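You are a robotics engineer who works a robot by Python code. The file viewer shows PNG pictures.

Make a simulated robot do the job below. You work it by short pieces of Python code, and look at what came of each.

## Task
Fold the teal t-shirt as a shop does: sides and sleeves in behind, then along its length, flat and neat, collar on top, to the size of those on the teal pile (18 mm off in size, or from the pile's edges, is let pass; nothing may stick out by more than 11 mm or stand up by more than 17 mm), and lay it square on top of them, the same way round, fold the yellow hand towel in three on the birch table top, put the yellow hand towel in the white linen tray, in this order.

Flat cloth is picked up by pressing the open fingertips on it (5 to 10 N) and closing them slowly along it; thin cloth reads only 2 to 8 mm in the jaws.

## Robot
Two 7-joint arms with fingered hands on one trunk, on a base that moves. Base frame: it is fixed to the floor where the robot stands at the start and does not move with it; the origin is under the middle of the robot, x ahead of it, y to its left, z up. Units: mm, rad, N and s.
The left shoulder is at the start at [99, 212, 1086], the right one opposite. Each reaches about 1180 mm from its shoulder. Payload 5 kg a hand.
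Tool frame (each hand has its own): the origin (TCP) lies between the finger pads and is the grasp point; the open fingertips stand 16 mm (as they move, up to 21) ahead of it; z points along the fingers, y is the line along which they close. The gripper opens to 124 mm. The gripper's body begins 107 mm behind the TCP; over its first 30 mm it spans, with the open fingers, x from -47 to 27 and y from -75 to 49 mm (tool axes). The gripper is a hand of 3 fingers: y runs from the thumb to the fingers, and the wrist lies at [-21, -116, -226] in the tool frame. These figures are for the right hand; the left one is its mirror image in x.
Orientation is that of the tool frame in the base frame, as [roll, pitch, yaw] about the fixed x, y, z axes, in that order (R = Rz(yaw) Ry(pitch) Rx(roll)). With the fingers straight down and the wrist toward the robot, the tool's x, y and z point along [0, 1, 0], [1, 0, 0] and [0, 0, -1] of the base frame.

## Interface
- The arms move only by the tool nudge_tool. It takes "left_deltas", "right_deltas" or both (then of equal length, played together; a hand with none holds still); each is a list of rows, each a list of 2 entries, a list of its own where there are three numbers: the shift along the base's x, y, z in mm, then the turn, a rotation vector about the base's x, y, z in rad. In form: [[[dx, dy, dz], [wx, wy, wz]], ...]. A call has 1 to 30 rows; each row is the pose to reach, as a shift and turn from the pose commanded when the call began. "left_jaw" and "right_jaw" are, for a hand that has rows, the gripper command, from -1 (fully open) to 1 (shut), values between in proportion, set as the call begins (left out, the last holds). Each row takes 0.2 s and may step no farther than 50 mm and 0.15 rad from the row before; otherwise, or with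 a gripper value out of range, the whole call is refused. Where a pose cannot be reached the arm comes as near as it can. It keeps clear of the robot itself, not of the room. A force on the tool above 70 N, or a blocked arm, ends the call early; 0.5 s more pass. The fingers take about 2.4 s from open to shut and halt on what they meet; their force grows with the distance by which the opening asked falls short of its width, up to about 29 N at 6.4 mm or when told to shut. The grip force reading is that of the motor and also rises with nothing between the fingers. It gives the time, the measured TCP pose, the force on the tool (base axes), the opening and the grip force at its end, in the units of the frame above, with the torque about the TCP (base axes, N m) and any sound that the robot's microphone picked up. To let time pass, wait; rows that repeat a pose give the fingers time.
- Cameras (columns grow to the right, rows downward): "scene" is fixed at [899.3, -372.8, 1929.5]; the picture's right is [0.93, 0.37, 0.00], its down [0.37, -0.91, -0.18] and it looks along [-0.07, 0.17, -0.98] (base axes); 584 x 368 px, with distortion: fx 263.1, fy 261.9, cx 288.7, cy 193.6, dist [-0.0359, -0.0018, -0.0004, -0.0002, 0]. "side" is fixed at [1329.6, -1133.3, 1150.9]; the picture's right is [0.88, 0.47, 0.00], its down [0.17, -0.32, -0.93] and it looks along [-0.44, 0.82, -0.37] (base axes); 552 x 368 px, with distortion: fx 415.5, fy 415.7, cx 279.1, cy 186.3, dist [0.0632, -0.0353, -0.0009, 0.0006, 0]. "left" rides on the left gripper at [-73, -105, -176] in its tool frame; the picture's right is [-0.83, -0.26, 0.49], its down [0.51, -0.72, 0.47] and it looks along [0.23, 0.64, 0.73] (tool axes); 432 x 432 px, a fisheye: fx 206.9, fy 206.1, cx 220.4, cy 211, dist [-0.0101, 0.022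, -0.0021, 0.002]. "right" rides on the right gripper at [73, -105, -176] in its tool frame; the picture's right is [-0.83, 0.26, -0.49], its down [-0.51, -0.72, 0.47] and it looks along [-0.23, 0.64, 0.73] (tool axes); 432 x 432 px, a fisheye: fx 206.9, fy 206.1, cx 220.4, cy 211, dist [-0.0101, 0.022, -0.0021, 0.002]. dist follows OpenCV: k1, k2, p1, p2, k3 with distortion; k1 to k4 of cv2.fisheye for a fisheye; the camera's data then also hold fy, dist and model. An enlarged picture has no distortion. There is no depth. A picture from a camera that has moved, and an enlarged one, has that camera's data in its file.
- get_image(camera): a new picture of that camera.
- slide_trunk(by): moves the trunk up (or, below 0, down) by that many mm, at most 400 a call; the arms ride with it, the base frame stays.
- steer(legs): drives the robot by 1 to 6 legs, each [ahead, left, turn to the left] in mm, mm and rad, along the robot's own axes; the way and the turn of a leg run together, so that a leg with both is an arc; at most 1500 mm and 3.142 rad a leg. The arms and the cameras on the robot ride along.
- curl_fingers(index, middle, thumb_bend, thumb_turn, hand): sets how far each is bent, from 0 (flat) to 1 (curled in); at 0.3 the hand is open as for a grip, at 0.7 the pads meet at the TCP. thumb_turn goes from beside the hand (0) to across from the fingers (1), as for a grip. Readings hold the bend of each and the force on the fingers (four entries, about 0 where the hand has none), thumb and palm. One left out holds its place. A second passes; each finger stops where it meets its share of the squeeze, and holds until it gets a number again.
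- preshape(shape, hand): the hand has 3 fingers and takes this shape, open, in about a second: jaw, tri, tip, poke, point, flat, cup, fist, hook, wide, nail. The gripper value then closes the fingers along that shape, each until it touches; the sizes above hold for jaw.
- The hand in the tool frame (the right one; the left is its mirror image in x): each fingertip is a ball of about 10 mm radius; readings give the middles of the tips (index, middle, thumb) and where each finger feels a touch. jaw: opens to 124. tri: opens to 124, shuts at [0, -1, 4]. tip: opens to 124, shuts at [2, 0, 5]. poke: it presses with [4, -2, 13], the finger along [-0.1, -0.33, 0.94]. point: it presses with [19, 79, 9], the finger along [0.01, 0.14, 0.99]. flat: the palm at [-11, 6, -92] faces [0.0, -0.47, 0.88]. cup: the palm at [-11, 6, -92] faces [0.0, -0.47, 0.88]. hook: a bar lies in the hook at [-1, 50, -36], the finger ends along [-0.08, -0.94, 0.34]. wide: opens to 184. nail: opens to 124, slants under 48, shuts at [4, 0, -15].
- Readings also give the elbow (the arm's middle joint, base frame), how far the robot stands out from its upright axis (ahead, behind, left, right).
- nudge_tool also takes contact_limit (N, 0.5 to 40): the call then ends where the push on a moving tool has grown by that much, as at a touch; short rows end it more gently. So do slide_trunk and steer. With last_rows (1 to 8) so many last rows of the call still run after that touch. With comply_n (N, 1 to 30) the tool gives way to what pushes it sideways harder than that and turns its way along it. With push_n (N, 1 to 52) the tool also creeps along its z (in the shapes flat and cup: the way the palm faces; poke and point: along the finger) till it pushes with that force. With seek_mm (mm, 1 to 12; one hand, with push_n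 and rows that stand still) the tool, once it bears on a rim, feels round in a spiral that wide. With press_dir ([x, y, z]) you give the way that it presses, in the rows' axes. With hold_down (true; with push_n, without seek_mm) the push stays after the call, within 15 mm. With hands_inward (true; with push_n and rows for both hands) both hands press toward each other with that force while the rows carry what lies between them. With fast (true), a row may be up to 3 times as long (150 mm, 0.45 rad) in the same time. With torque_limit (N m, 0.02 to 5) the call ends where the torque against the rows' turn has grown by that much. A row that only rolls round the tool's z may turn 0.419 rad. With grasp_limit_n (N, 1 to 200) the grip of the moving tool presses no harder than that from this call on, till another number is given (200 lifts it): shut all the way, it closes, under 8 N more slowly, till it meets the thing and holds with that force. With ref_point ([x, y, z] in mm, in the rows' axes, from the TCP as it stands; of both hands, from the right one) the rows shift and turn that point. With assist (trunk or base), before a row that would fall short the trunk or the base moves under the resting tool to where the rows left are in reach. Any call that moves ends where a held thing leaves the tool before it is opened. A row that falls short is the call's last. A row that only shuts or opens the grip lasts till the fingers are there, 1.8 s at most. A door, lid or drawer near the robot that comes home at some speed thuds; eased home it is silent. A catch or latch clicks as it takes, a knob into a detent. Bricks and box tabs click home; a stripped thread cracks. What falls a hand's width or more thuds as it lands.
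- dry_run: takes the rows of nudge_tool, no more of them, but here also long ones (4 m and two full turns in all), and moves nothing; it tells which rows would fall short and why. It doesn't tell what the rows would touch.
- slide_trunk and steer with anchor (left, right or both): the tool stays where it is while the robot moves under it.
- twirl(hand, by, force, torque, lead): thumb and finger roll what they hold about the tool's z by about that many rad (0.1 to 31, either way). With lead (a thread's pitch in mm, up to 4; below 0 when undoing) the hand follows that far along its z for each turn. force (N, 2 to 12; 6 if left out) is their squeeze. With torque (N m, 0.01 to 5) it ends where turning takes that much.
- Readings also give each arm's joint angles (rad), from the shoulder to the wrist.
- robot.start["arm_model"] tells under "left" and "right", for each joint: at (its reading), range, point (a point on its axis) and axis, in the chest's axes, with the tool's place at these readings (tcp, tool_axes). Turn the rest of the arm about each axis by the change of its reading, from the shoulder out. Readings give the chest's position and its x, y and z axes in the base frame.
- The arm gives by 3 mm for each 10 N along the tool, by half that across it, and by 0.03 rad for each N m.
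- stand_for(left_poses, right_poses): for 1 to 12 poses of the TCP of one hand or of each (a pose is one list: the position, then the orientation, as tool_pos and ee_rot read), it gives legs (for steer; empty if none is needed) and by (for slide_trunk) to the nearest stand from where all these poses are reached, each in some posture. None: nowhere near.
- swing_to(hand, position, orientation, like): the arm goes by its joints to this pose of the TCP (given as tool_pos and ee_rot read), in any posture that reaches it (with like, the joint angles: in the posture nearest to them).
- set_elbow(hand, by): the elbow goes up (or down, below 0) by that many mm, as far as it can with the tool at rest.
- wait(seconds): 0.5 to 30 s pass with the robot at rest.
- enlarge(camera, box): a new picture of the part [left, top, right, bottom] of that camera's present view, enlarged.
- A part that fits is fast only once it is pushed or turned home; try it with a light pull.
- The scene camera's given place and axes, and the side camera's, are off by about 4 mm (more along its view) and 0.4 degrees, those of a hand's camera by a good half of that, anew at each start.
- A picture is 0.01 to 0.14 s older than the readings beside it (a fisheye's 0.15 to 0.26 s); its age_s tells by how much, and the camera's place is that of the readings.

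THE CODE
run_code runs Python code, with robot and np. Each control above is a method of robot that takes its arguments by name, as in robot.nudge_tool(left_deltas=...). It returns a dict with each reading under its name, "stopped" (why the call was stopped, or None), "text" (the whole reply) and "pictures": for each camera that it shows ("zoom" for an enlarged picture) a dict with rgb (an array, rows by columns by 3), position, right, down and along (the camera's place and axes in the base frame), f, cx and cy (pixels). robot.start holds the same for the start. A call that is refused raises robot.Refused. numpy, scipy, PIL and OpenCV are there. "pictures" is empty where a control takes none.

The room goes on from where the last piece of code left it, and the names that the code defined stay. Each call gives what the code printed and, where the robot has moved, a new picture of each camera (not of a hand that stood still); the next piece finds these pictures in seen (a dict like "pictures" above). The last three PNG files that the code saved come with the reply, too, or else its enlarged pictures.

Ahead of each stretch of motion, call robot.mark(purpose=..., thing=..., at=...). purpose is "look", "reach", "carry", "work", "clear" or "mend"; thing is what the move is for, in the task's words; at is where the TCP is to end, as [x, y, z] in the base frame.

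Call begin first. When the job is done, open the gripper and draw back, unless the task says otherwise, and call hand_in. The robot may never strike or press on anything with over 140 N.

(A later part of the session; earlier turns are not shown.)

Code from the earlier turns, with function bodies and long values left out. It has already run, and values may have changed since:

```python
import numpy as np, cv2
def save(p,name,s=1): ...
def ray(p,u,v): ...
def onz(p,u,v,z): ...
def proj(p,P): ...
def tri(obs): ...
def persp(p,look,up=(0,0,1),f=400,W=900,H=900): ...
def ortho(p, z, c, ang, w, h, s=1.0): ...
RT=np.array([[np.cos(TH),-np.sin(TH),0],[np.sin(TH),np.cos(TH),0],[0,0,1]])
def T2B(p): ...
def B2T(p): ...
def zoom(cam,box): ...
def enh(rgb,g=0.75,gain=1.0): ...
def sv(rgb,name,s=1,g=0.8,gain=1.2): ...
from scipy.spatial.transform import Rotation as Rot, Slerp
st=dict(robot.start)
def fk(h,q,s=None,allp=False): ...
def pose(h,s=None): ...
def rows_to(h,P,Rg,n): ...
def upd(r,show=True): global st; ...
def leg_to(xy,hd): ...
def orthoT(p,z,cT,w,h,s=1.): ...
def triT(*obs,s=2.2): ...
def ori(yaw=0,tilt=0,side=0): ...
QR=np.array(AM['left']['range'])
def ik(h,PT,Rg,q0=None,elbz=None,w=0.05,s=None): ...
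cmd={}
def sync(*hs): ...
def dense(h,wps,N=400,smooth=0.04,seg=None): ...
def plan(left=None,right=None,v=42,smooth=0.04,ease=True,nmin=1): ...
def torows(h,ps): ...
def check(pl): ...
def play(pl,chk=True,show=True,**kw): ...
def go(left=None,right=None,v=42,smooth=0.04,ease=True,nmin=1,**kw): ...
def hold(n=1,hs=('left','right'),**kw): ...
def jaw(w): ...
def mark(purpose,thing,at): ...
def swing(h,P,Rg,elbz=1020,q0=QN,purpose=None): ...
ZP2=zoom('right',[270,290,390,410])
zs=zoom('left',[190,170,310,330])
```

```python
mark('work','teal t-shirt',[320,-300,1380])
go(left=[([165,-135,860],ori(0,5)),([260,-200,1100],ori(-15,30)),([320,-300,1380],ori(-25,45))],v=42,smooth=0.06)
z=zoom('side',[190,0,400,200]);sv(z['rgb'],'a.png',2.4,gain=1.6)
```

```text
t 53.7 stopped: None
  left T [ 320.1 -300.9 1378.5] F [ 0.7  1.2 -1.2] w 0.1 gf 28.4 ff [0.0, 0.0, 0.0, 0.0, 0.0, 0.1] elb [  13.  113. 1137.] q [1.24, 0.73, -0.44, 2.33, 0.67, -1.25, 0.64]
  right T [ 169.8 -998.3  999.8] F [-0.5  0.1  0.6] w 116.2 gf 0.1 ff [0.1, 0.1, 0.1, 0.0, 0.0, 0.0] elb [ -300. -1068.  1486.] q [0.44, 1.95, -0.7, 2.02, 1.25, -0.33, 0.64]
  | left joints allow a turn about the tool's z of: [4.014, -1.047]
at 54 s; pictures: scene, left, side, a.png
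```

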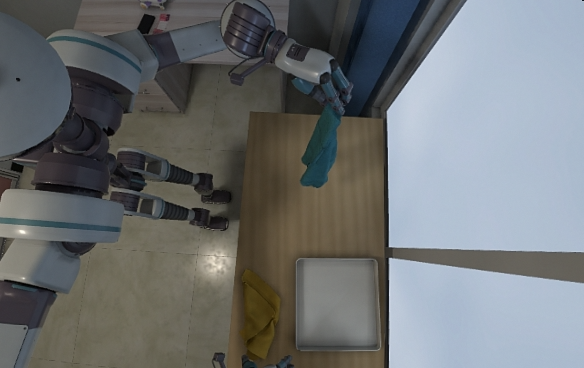

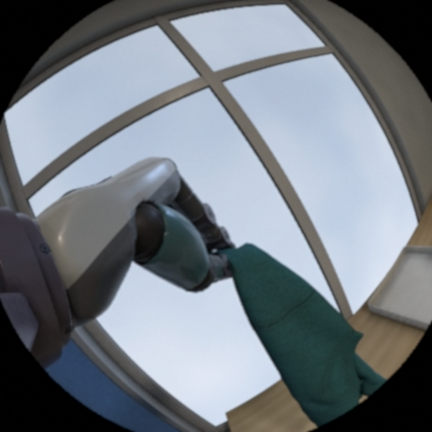

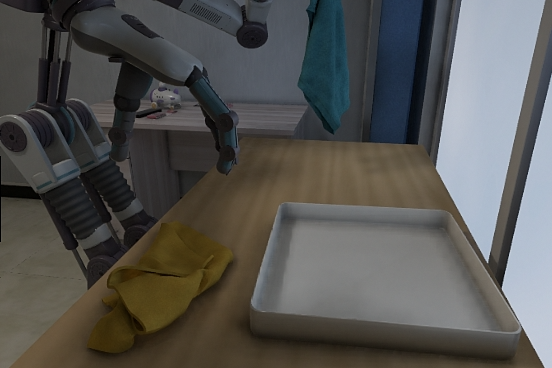

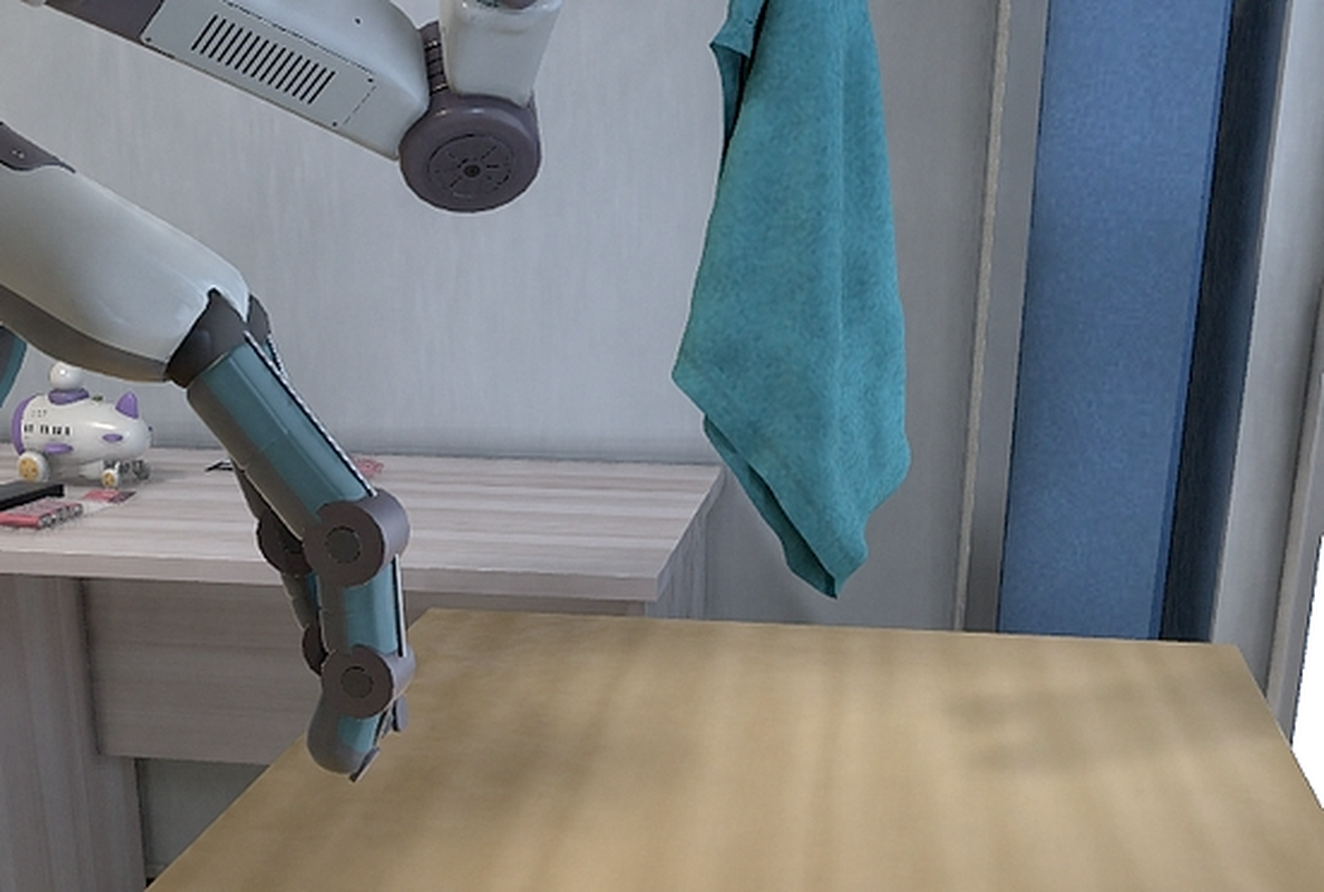

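```python
a1=zoom('scene',[275,95,365,195]);sv(a1['rgb'],'a.png',2.4,gain=1.6)
a2=zoom('left',[215,230,405,432]);sv(a2['rgb'],'b.png',2.4,gain=2.2)
a3=zoom('side',[270,0,380,140]);sv(a3['rgb'],'c.png',2.4,gain=1.6)
```

```text
at 59 s; pictures: a.png, b.png, c.png
```

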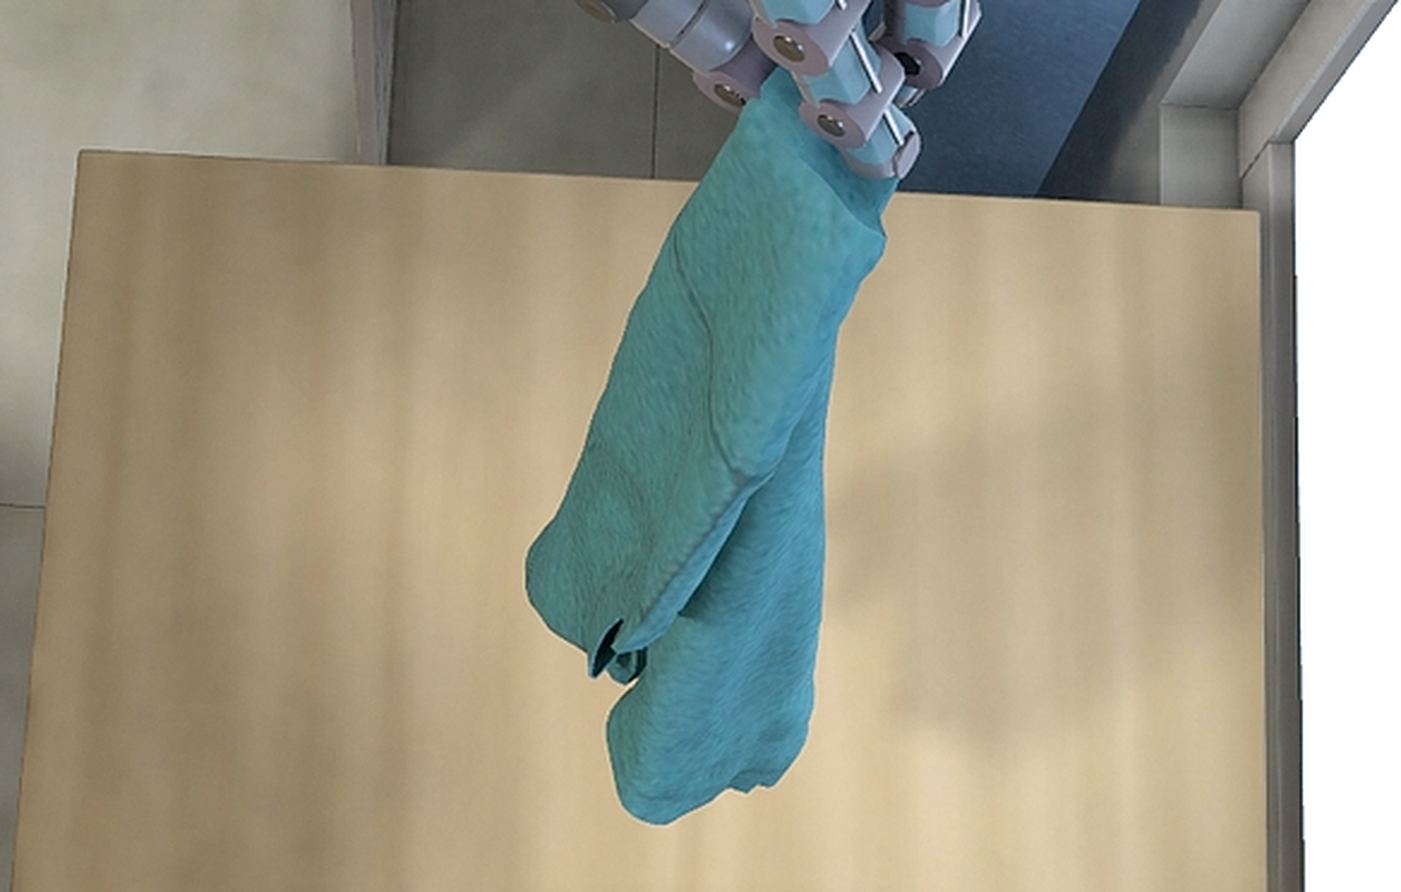

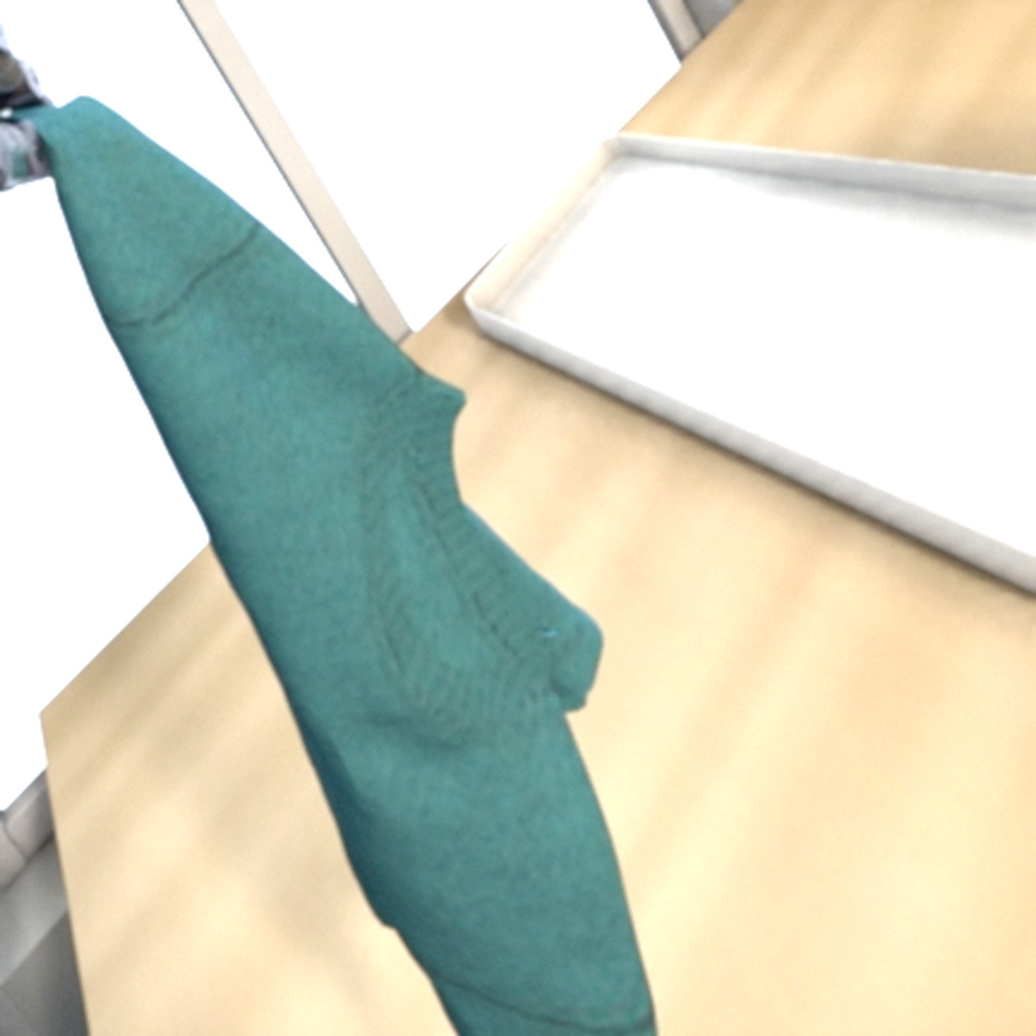

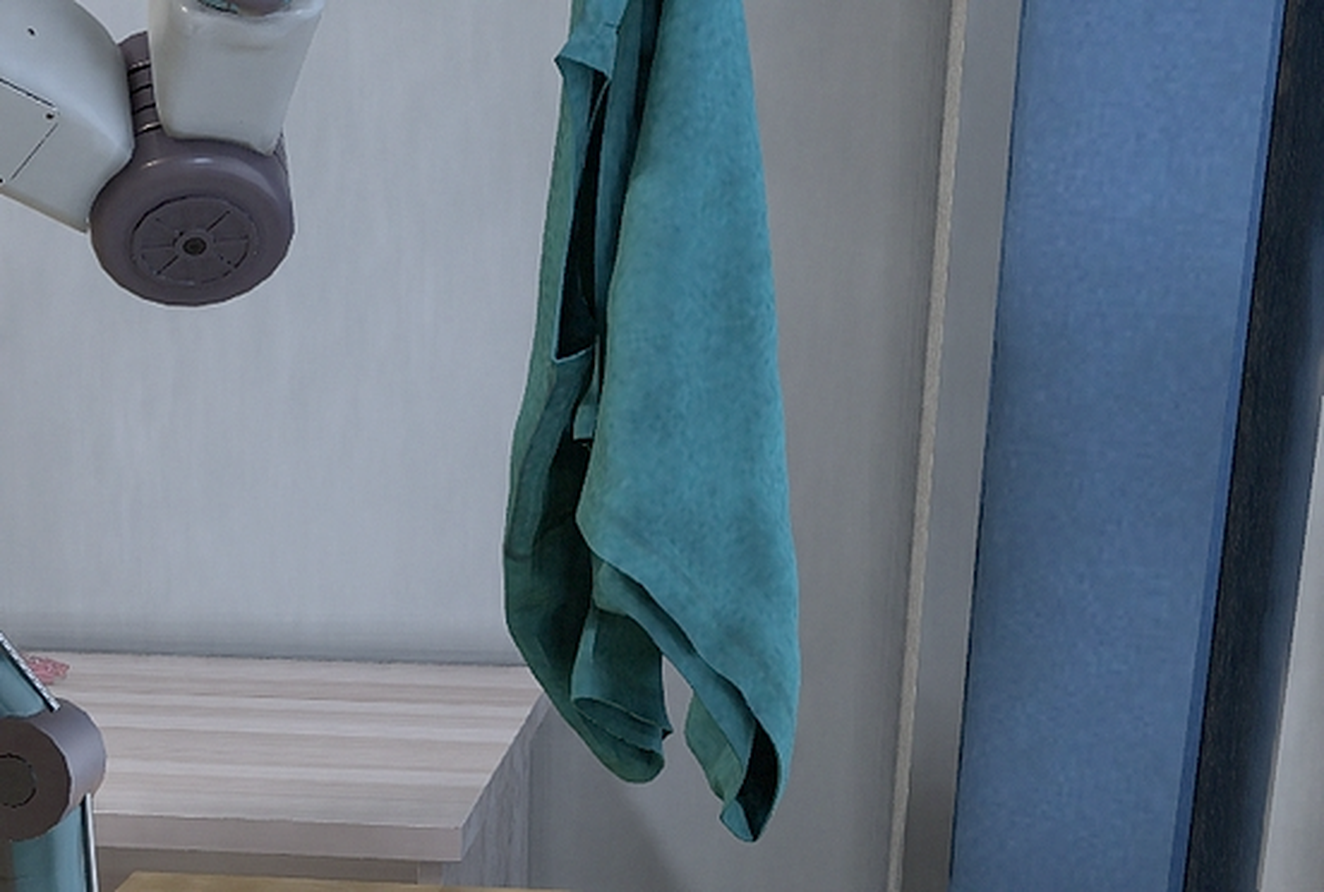

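```python
def frame(z,x=None,y=None):
    z=np.array(z,float);z/=np.linalg.norm(z)
    if x is not None:
        x=np.array(x,float);x-=z*(x@z);x/=np.linalg.norm(x);y=np.cross(z,x)
    else:
        y=np.array(y,float);y-=z*(y@z);y/=np.linalg.norm(y);x=np.cross(y,z)
    return Rot.from_matrix(RT@np.stack([x,y,z],1))
def az(a,e=0): a=np.radians(a);e=np.radians(e);return np.array([np.cos(a)*np.cos(e),np.sin(a)*np.cos(e),np.sin(e)])
Rh=frame(az(30,-15),x=[0,0,1])
for P in([130,-430,920],[290,-320,890]):
  for ez in(950,1050,1150):
    q,e,el=ik('right',P,Rh,q0=[0.3,0.8,-0.3,1.8,0,-0.8,0],elbz=ez);print(np.round(q,2).tolist(),round(e,1),el)
    q,e,el=ik('right',P,Rh,q0=st['right_joint angles'],elbz=ez);print('  ',np.round(q,2).tolist(),round(e,1),el)
print(check(plan(right=[([130,-430,920],Rh)]))[1])
a1=zoom('scene',[275,95,365,195]);sv(a1['rgb'],'a.png',2.4,gain=1.6)
a3=zoom('side',[270,0,380,140]);sv(a3['rgb'],'c.png',2.4,gain=1.6)
```

```text
[-0.38, -0.28, -0.31, 2.28, -0.94, -0.34, 1.95] 0.0 [-563.4 -470.9  951.8]
   [0.61, 0.66, -1.41, 2.28, 2.18, 1.63, -0.25] 0.0 [-180.2 -880.4  948.6]
[-0.41, -0.39, -0.26, 2.28, -0.71, -0.25, 1.67] 0.1 [-563.9 -423.9  973.8]
   [1.16, 0.59, -2.0, 2.28, 2.44, 1.99, 0.09] 0.0 [  -0.4 -857.9 1048. ]
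[-0.41, -0.39, -0.26, 2.28, -0.71, -0.25, 1.67] 0.3 [-564.1 -423.9  974. ]
   [1.18, 0.59, -2.01, 2.28, 2.45, 2.0, 0.1] 0.6 [   4.1 -856.5 1051.7]
[0.02, -0.39, -0.34, 1.88, -1.19, -0.46, 2.15] 0.0 [-394.2 -422.1  899.4]
   [0.02, -0.39, -0.34, 1.88, -1.19, -0.46, 2.15] 0.0 [-394.2 -422.1  899.4]
[0.02, -0.39, -0.34, 1.88, -1.19, -0.46, 2.15] 0.1 [-394.2 -422.1  899.4]
   [0.02, -0.39, -0.34, 1.88, -1.19, -0.46, 2.15] 0.1 [-394.2 -422.1  899.4]
[0.02, -0.39, -0.34, 1.88, -1.19, -0.46, 2.15] 0.1 [-394.3 -422.1  899.4]
   [0.02, -0.39, -0.34, 1.88, -1.19, -0.46, 2.15] 0.1 [-394.3 -422.1  899.4]
every row is in reach
right fingertips at the last pose, as now bent (base frame): [[809.0, -267.0, 927.0], [805.0, -271.0, 902.0], [698.0, -175.0, 919.0]]
at 62 s; pictures: scene, side, a.png, c.png
```

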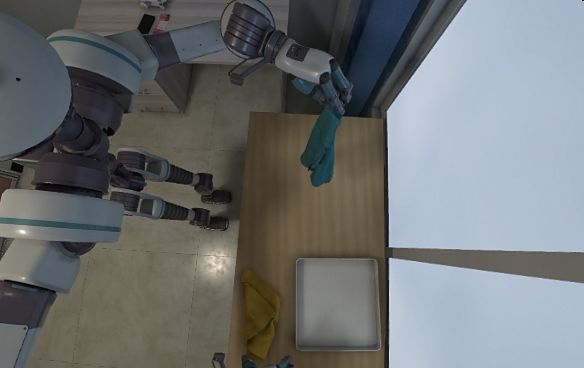

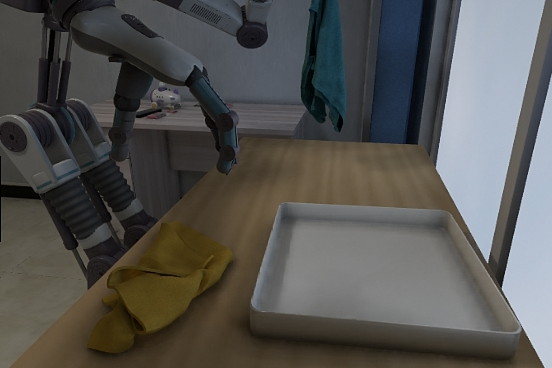

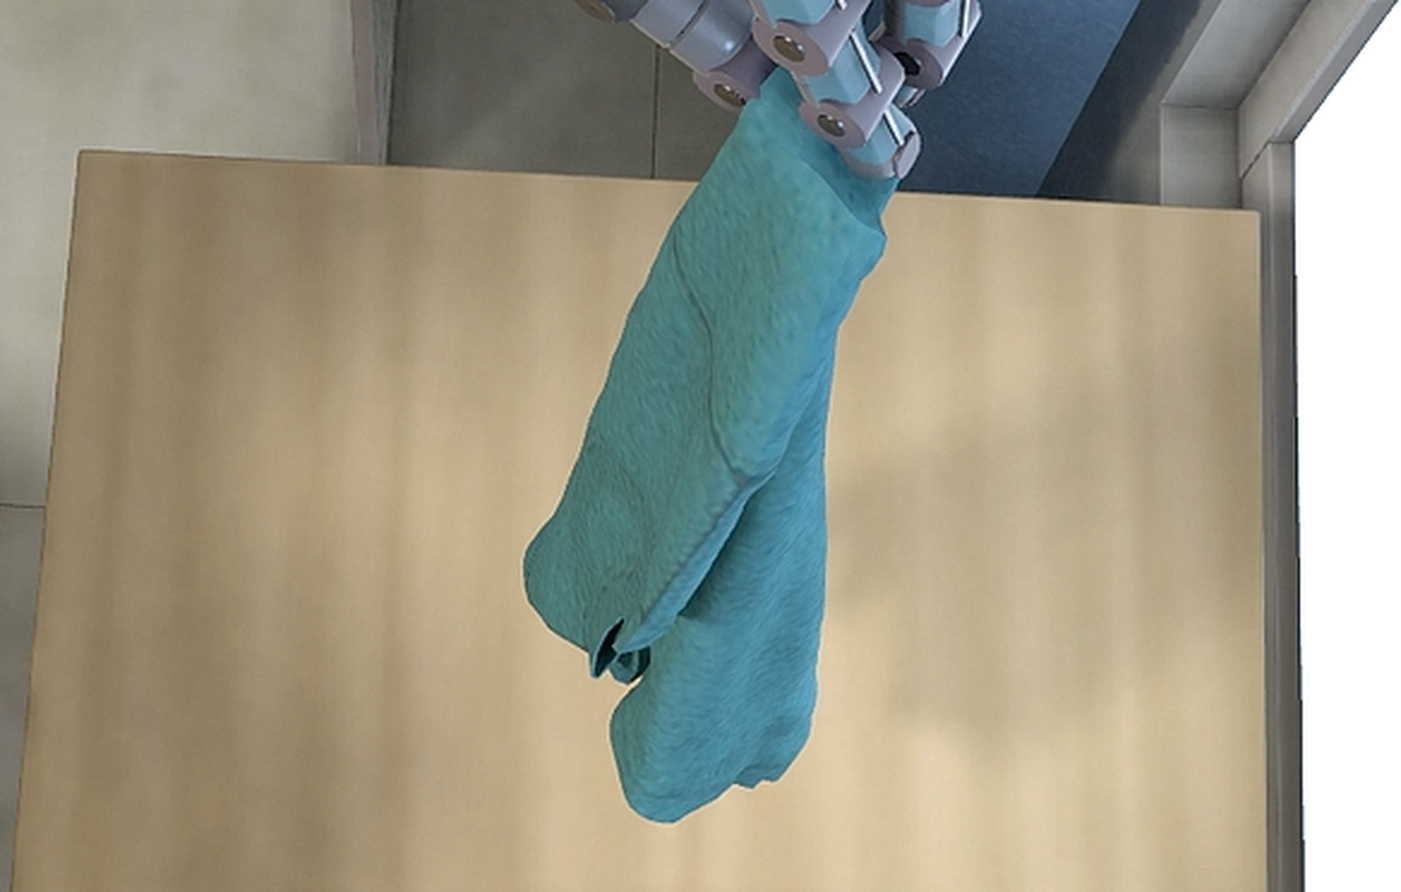

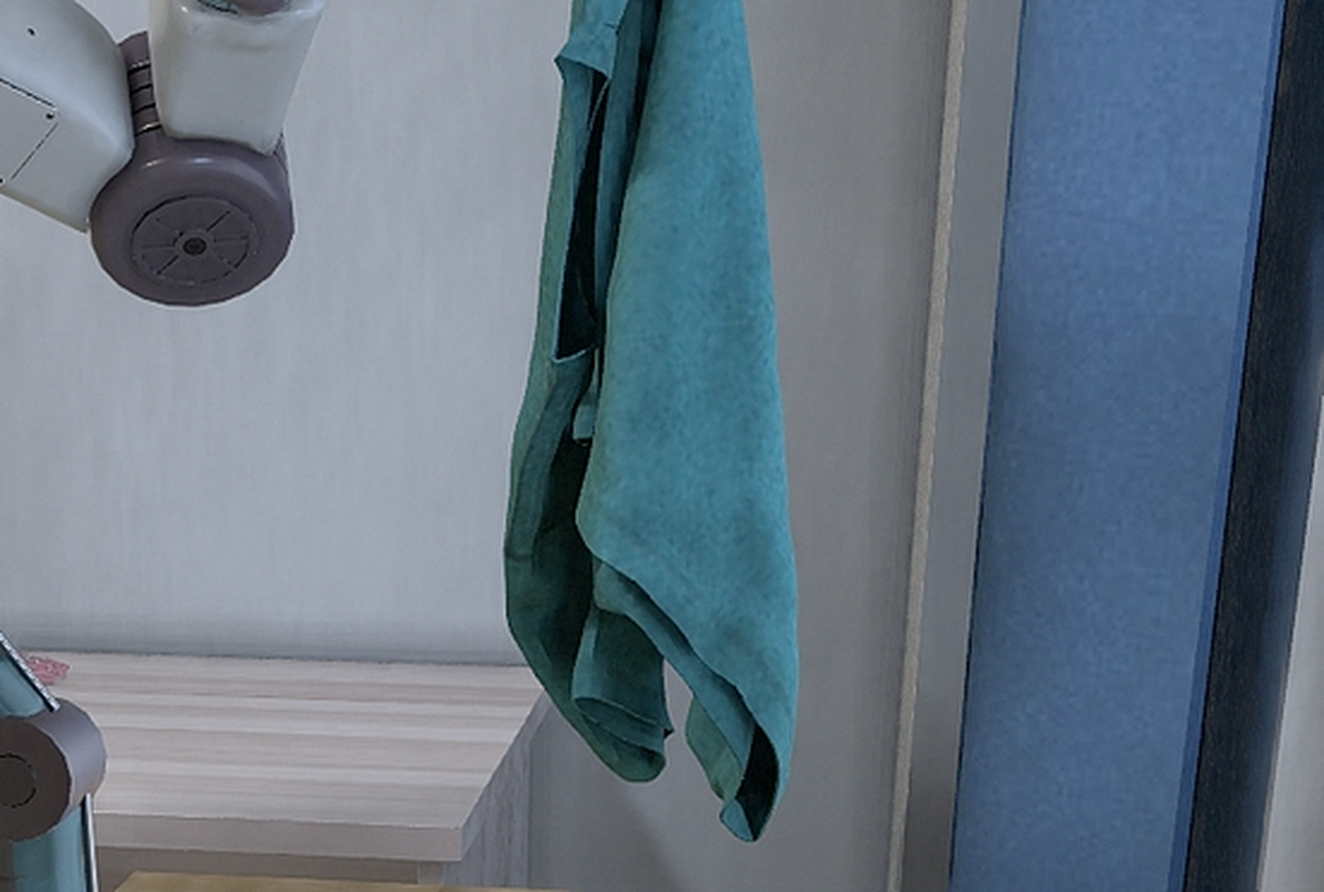

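```python
def onY(p,u,v,Y,s=2.4):
    o,d=ray(p,(u+.5)/s-.5,(v+.5)/s-.5);o=B2T(o);d=d@RT;return o+d*(Y-o[1])/d[1]
def onX(p,u,v,X,s=2.4):
    o,d=ray(p,(u+.5)/s-.5,(v+.5)/s-.5);o=B2T(o);d=d@RT;return o+d*(X-o[0])/d[0]
def onZ(p,u,v,Z,s=2.4): return B2T(onz(p,(u+.5)/s-.5,(v+.5)/s-.5,Z))
for n,uv in dict(neck1=(557,62),neck2=(555,360),seam=(505,553),cuffA=(575,700),cuffB=(668,735),cuffC=(650,780),hem=(752,840),hem2=(580,520)).items(): print(n,onY(a3,*uv,-310))
print('neck1',triT((a1,593,678),(a2,464,400),(a3,557,62),s=2.4))
for Z in(900,950,1000): print(Z,onZ(a1,524,570,Z),onZ(a1,630,680,Z),onZ(a1,660,822,Z),onZ(a1,760,785,Z))
def jac(h,q):
    p,m=fk(h,q);J=np.zeros((6,7))
    for i in range(7):
        d=np.zeros(7);d[i]=1e-5;p2,m2=fk(h,q+d);J[:3,i]=(p2-p)/1e-5;J[3:,i]=300*Rot.from_matrix(m2@m.T).as_rotvec()/1e-5
    return J
def track(h,ps,q=None,verbose=True):
    q=np.array(q if q is not None else st[h+'_joint angles'],float);out=[]
    for P,Rg in ps:
        for it in range(6):
            p,m=fk(h,q);e=np.r_[T2B(P)-p,300*Rot.from_matrix(Rg.as_matrix()@m.T).as_rotvec()];J=jac(h,q)
            dq=J.T@np.linalg.solve(J@J.T+15**2*np.eye(6),e);q=np.clip(q+dq,QR[:,0],QR[:,1])
        p,m,pts=fk(h,q,allp=True);out.append((q.copy(),np.linalg.norm(T2B(P)-p),B2T(pts[3]),B2T(pts[5])))
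    if verbose: print(h,'end q',np.round(q,2).tolist(),'elb',out[-1][2].round(),'min elb z',round(min(o[2][2] for o in out)),'max err',round(max(o[1] for o in out),1))
    return out
for a_ in(30,50,70,90):
    Rh=frame(az(a_,-20),x=[0,0,1]);pl=plan(right=[(np.array([290,-300,900])-150*az(a_,-10),Rh),([290,-300,900],Rh)])
    track('right',pl['right']);print(check(pl)[1][:200])
```

```text
neck1 [ 268.9 -310.  1178.2]
neck2 [ 271.1 -310.  1063.9]
seam [ 251.6 -310.   984.6]
cuffA [ 283.4 -310.   922.6]
cuffB [ 324.2 -310.   908.8]
cuffC [ 317.2 -310.   888.7]
hem [ 362.6 -310.   863.8]
hem2 [ 283.3 -310.   999.1]
neck1 (array([ 275. , -398.1, 1175.1]), [7.9, 5.4, 3.1])
900 [ 250.9 -274.9  900. ] [ 302.  -324.8  900. ] [ 318.3 -390.6  900. ] [ 363.1 -370.8  900. ]
950 [ 249.6 -291.5  950. ] [ 298.2 -339.   950. ] [ 313.7 -401.6  950. ] [ 356.3 -382.8  950. ]
1000 [ 248.2 -308.1 1000. ] [ 294.4 -353.2 1000. ] [ 309.  -412.6 1000. ] [ 349.5 -394.8 1000. ]
right end q [0.82, 0.33, -1.32, 1.9, -0.7, -1.55, 2.79] elb [ -68. -738.  930.] min elb z 927 max err 0.0
every row is in reach
right fingertips at the last pose, as now bent (base frame): [[919.0, -92.0, 906.0], [914.0, -98.0, 882.0], [808.0, 0.0, 899.0]]
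right end q [0.77, 0.48, -1.22, 1.98, -0.6, -1.11, 2.67] elb [ -96. -808.  942.] min elb z 942 max err 0.0
every row is in reach
right fingertips at the last pose, as now bent (base frame): [[931.0, -69.0, 906.0], [928.0, -76.0, 882.0], [795.0, -21.0, 899.0]]
right end q [0.54, 0.45, -0.82, 1.96, -0.17, -0.59, 2.03] elb [-179. -802.  905.] min elb z 905 max err 0.0
every row is in reach
right fingertips at the last pose, as now bent (base frame): [[933.0, -44.0, 906.0], [933.0, -52.0, 882.0], [789.0, -46.0, 899.0]]
right end q [0.55, 0.43, -0.66, 1.84, 0.86, -0.5, 0.98] elb [-169. -794.  905.] min elb z 905 max err 0.0
every row is in reach
right fingertips at the last pose, as now bent (base frame): [[927.0, -20.0, 906.0], [929.0, -27.0, 882.0], [792.0, -70.0, 899.0]]
at 66 s; pictures: scene, side
```

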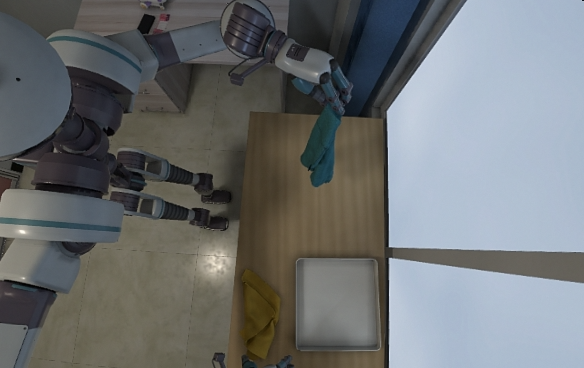

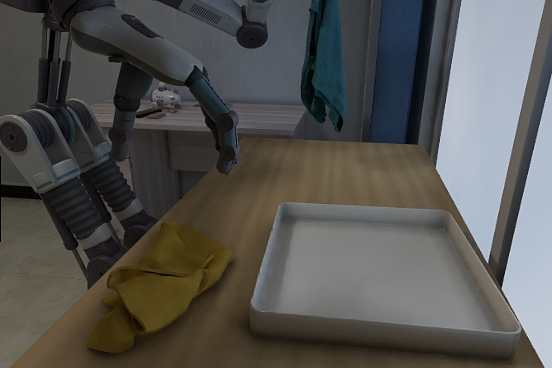

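```python
Rh=frame(az(45,-20),x=[0,0,1])
mark('reach','teal t-shirt',[165,-430,940])
go(right=[([165,-430,940],Rh)],v=46,right_jaw=jaw(100))
b1=zoom('right',[40,40,300,330]);sv(b1['rgb'],'a.png',2.4,gain=2)
```

```text
t 70.0 stopped: None
  left T [ 320.2 -300.7 1378.6] F [ 0.   0.2 -1.5] w 0.1 gf 28.9 ff [0.1, 0.0, 0.0, 0.0, 0.1, 0.1] elb [  13.  113. 1137.] q [1.24, 0.73, -0.44, 2.33, 0.67, -1.25, 0.64]
  right T [ 166.1 -429.7  941.4] F [0.  0.3 0.1] w 100.7 gf 0.0 ff [0.1, 0.0, 0.0, 0.0, 0.0, 0.1] elb [-164. -937. 1001.] q [0.68, 0.8, -1.32, 2.35, -0.72, -1.33, 2.79]
  | right joints allow a turn about the tool's z of: [2.094, -5.061]
at 70 s; pictures: scene, right, side, a.png
```

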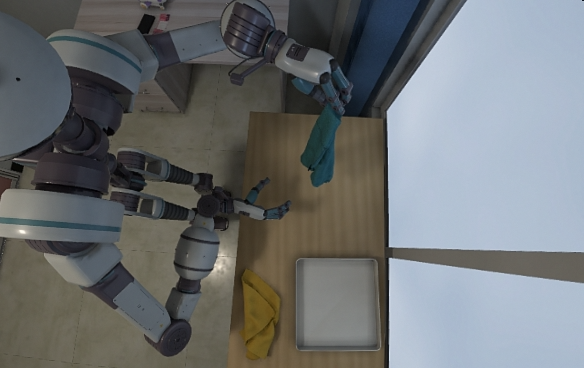

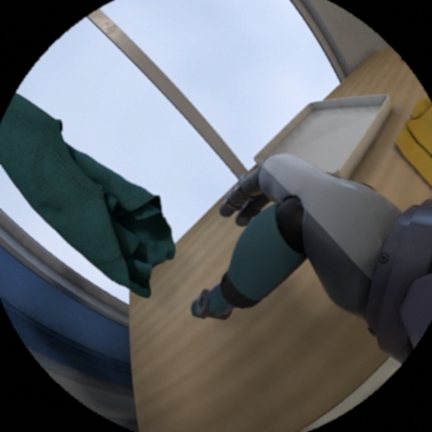

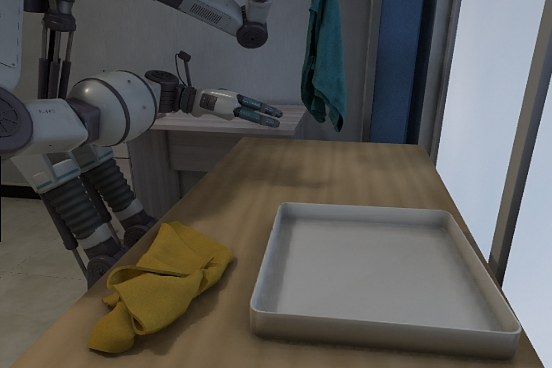

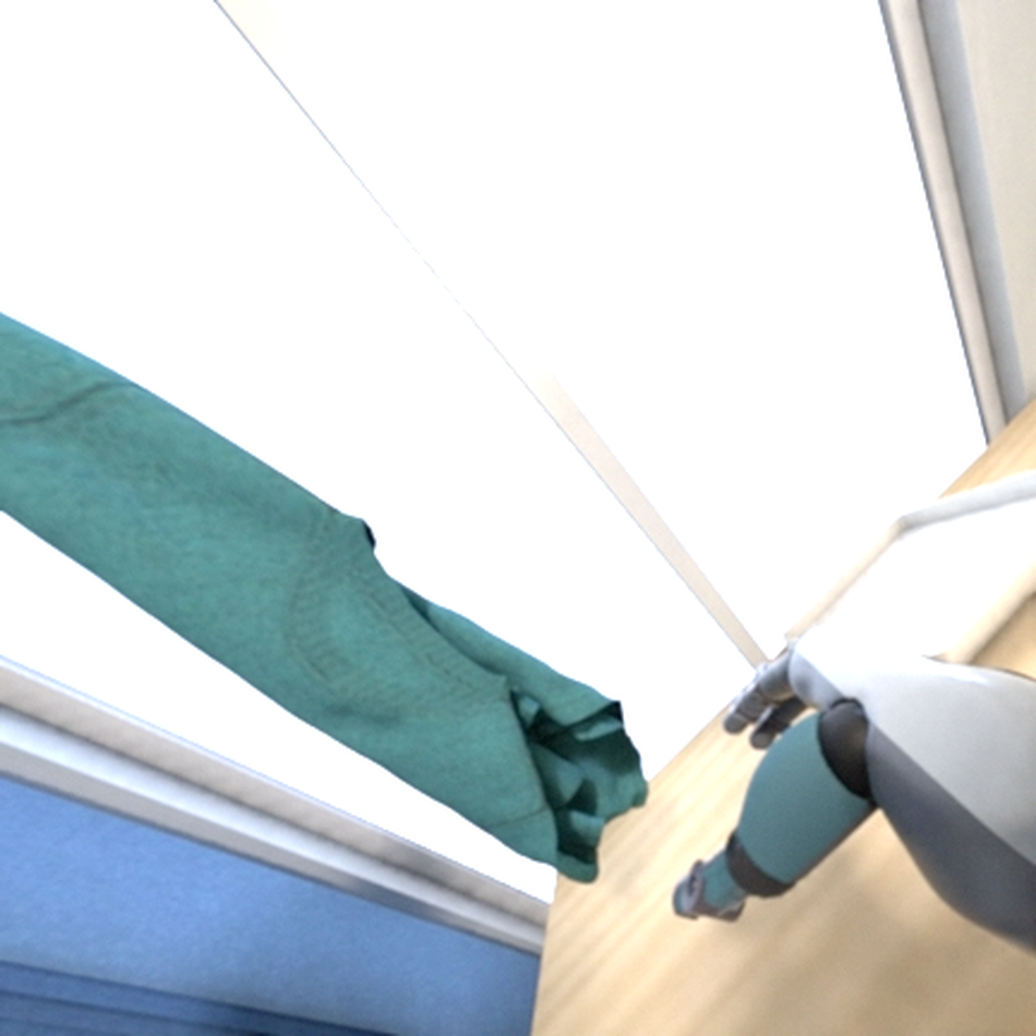

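```python
def upright(p,lookT,fov=40,W=1000,H=1000,up=(0,0,1)):
    a=T2B(lookT)-p['position'];a/=np.linalg.norm(a)
    r=np.cross(a,np.array(up)@RT.T);r/=np.linalg.norm(r);d=np.cross(a,r);f=W/2/np.tan(np.radians(fov/2))
    uu,vv=np.meshgrid(np.arange(W)-W/2,np.arange(H)-H/2)
    P=p['position']+1000*(a+uu.reshape(-1,1)/f*r+vv.reshape(-1,1)/f*d)
    q=proj(p,P).reshape(H,W,2).astype(np.float32)
    rgb=cv2.remap(np.asarray(p['rgb']).astype(np.uint8),q[...,0],q[...,1],cv2.INTER_CUBIC)
    return dict(rgb=rgb,position=p['position'],right=r,down=d,along=a,f=f,cx=W/2,cy=H/2)
SZ={'scene':(584,368),'side':(552,368),'left':(432,432),'right':(432,432)}
def view(cam,PT,rad,W=1000,H=None,up=None):
    p=robot.get_image(camera=cam)['pictures'][cam];P=T2B(PT);d=np.linalg.norm(P-p['position'])
    a=(P-p['position'])/d;e1=np.cross(a,[0.3,0.2,1]);e1/=np.linalg.norm(e1);e2=np.cross(a,e1)
    t=np.linspace(0,2*np.pi,24);q=proj(p,P+rad*1.1*(np.cos(t)[:,None]*e1+np.sin(t)[:,None]*e2))
    w,h=SZ[cam];box=[max(0,q[:,0].min()),max(0,q[:,1].min()),min(w,q[:,0].max()),min(h,q[:,1].max())]
    z=zoom(cam,box)
    return upright(z,PT,2*np.degrees(np.arctan(rad/d)),W,H or W,up or ((1,0,0) if cam=='scene' else (0,0,1)))
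v1=view('right',[295,-305,950],110);sv(v1['rgb'],'a.png',1,gain=2.6)
v2=view('side',[295,-305,950],110);sv(v2['rgb'],'b.png',1,gain=2.2)
```

```text
at 70 s; pictures: a.png, b.png
```

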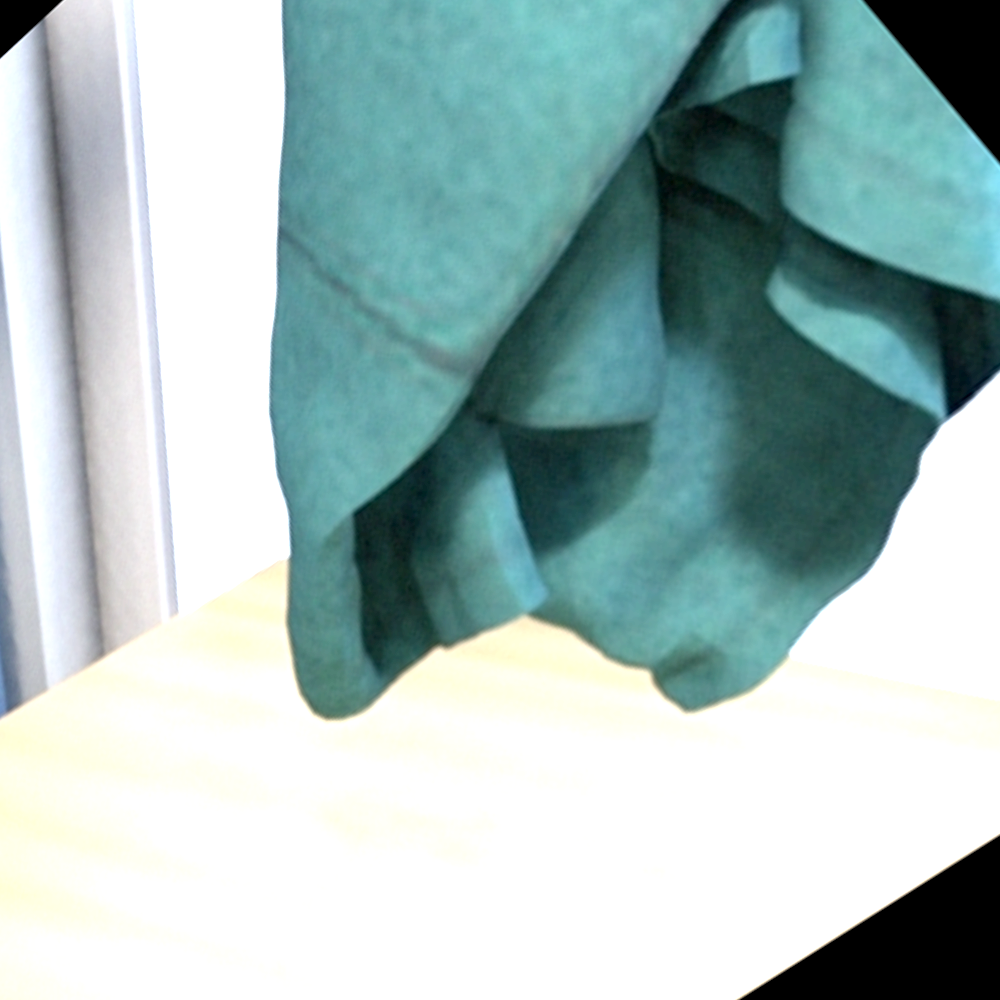

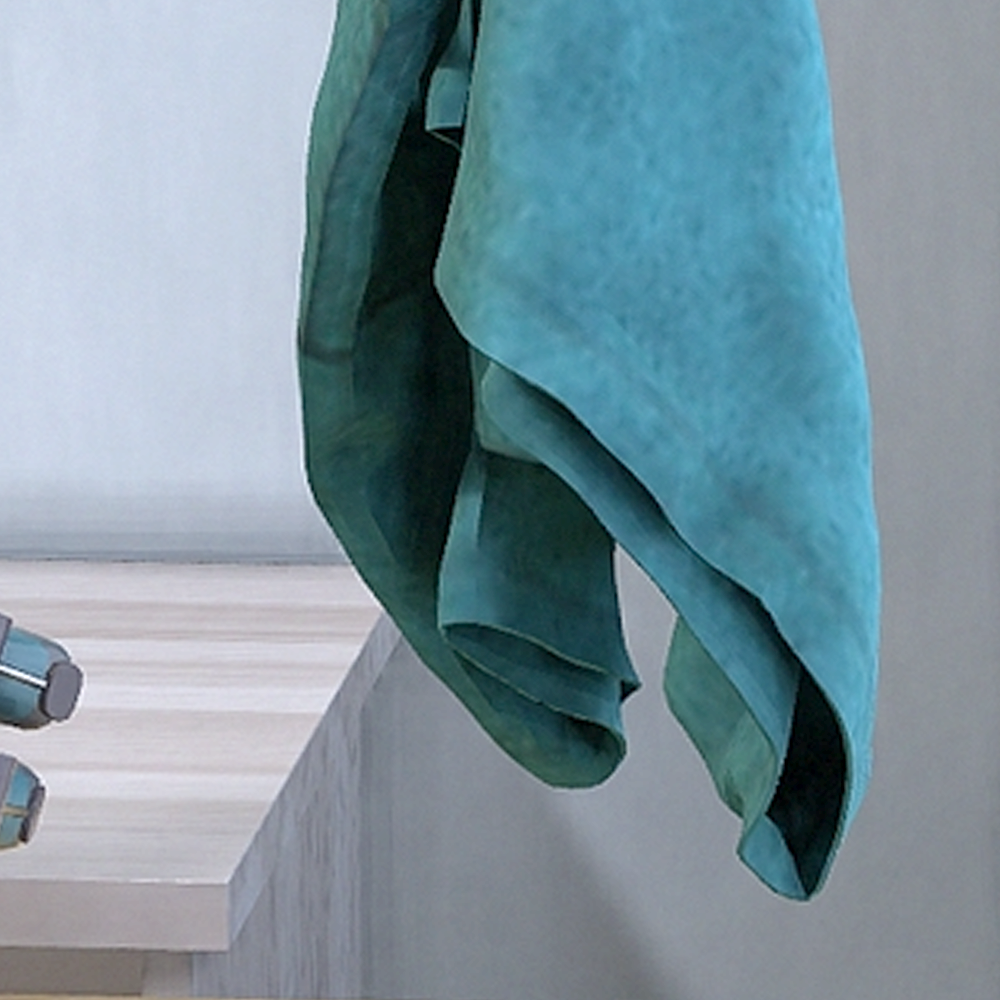

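```python
def t2(*obs): return triT(*obs,s=1)
print('seam top',t2((v1,468,368),(v2,322,352)))
print('cuff near',t2((v1,546,597),(v2,443,628)))
print('cuff lowest',t2((v1,335,718),(v2,580,788)))
print('hem low',t2((v1,690,710),(v2,745,850)),t2((v1,690,710),(v2,800,898)))
print('hem bump',t2((v1,790,75),(v2,428,128)))
print('hem bump2',t2((v1,655,418),(v2,483,445)))
print('hem outer',t2((v1,785,205),(v2,437,270)))
print('sleeve top edge',t2((v1,352,515),(v2,330,515)),t2((v1,400,475),(v2,308,475)))
```

```text
seam top (array([ 257.8, -316.9,  987.2]), [3.0, 3.0])
cuff near (array([ 285.4, -321. ,  928.6]), [4.5, 4.5])
cuff lowest (array([ 310.1, -250.1,  874.8]), [1.9, 1.9])
hem low (array([ 350.5, -331.9,  878.8]), [0.4, 0.4]) (array([ 363.3, -327.7,  869.5]), [2.7, 2.7])
hem bump (array([ 285.3, -368.1, 1041.2]), [2.8, 2.8])
hem bump2 (array([ 294.9, -340.9,  970.7]), [2.8, 2.8])
hem outer (array([ 287.7, -368.2, 1014.6]), [5.7, 5.7])
sleeve top edge (array([ 257.6, -290.1,  949.7]), [6.3, 6.3]) (array([ 254.2, -303.7,  961.2]), [6.5, 6.5])
at 70 s; pictures: none, as the robot has not moved
```

```python
print(t2((v1,360,650),(v2,550,720)))
Rh=frame(az(32,-12),x=[0,0,1]);G=np.array([304,-259,902.])
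pl=plan(right=[(G-90*az(32,-8),Rh),(G,Rh)],v=32);track('right',pl['right'])
mark('reach','teal t-shirt',G)
play(pl,right_jaw=jaw(80))
v1=view('right',G,90);sv(v1['rgb'],'a.png',1,gain=2.2)
v2=view('side',G,110);sv(v2['rgb'],'b.png',1,gain=2.2)
```

```text
(array([ 304.8, -261.6,  895.8]), [4.5, 4.5])
right end q [0.77, 0.25, -1.28, 1.79, -0.86, -1.42, 2.88] elb [ -83. -702.  912.] min elb z 908 max err 0.0
t 72.5 stopped: None
  left T [ 320.  -300.8 1378.4] F [ 0.2  0.2 -0.5] w 0.1 gf 28.3 ff [0.0, 0.0, 0.0, 0.0, 0.0, 0.0] elb [  13.  112. 1140.] q [1.24, 0.73, -0.44, 2.33, 0.67, -1.25, 0.64]
  right T [ 306.6 -257.   901.8] F [0.4 0.1 0.2] w 80.1 gf 0.0 ff [0.0, 0.0, 0.0, 0.1, 0.0, 0.0] elb [-114. -684.  893.] q [0.68, 0.21, -1.18, 1.78, -0.93, -1.34, 2.83]
  | right joints allow a turn about the tool's z of: [1.92, -3.142]
at 74 s; pictures: scene, right, side, a.png, b.png
```

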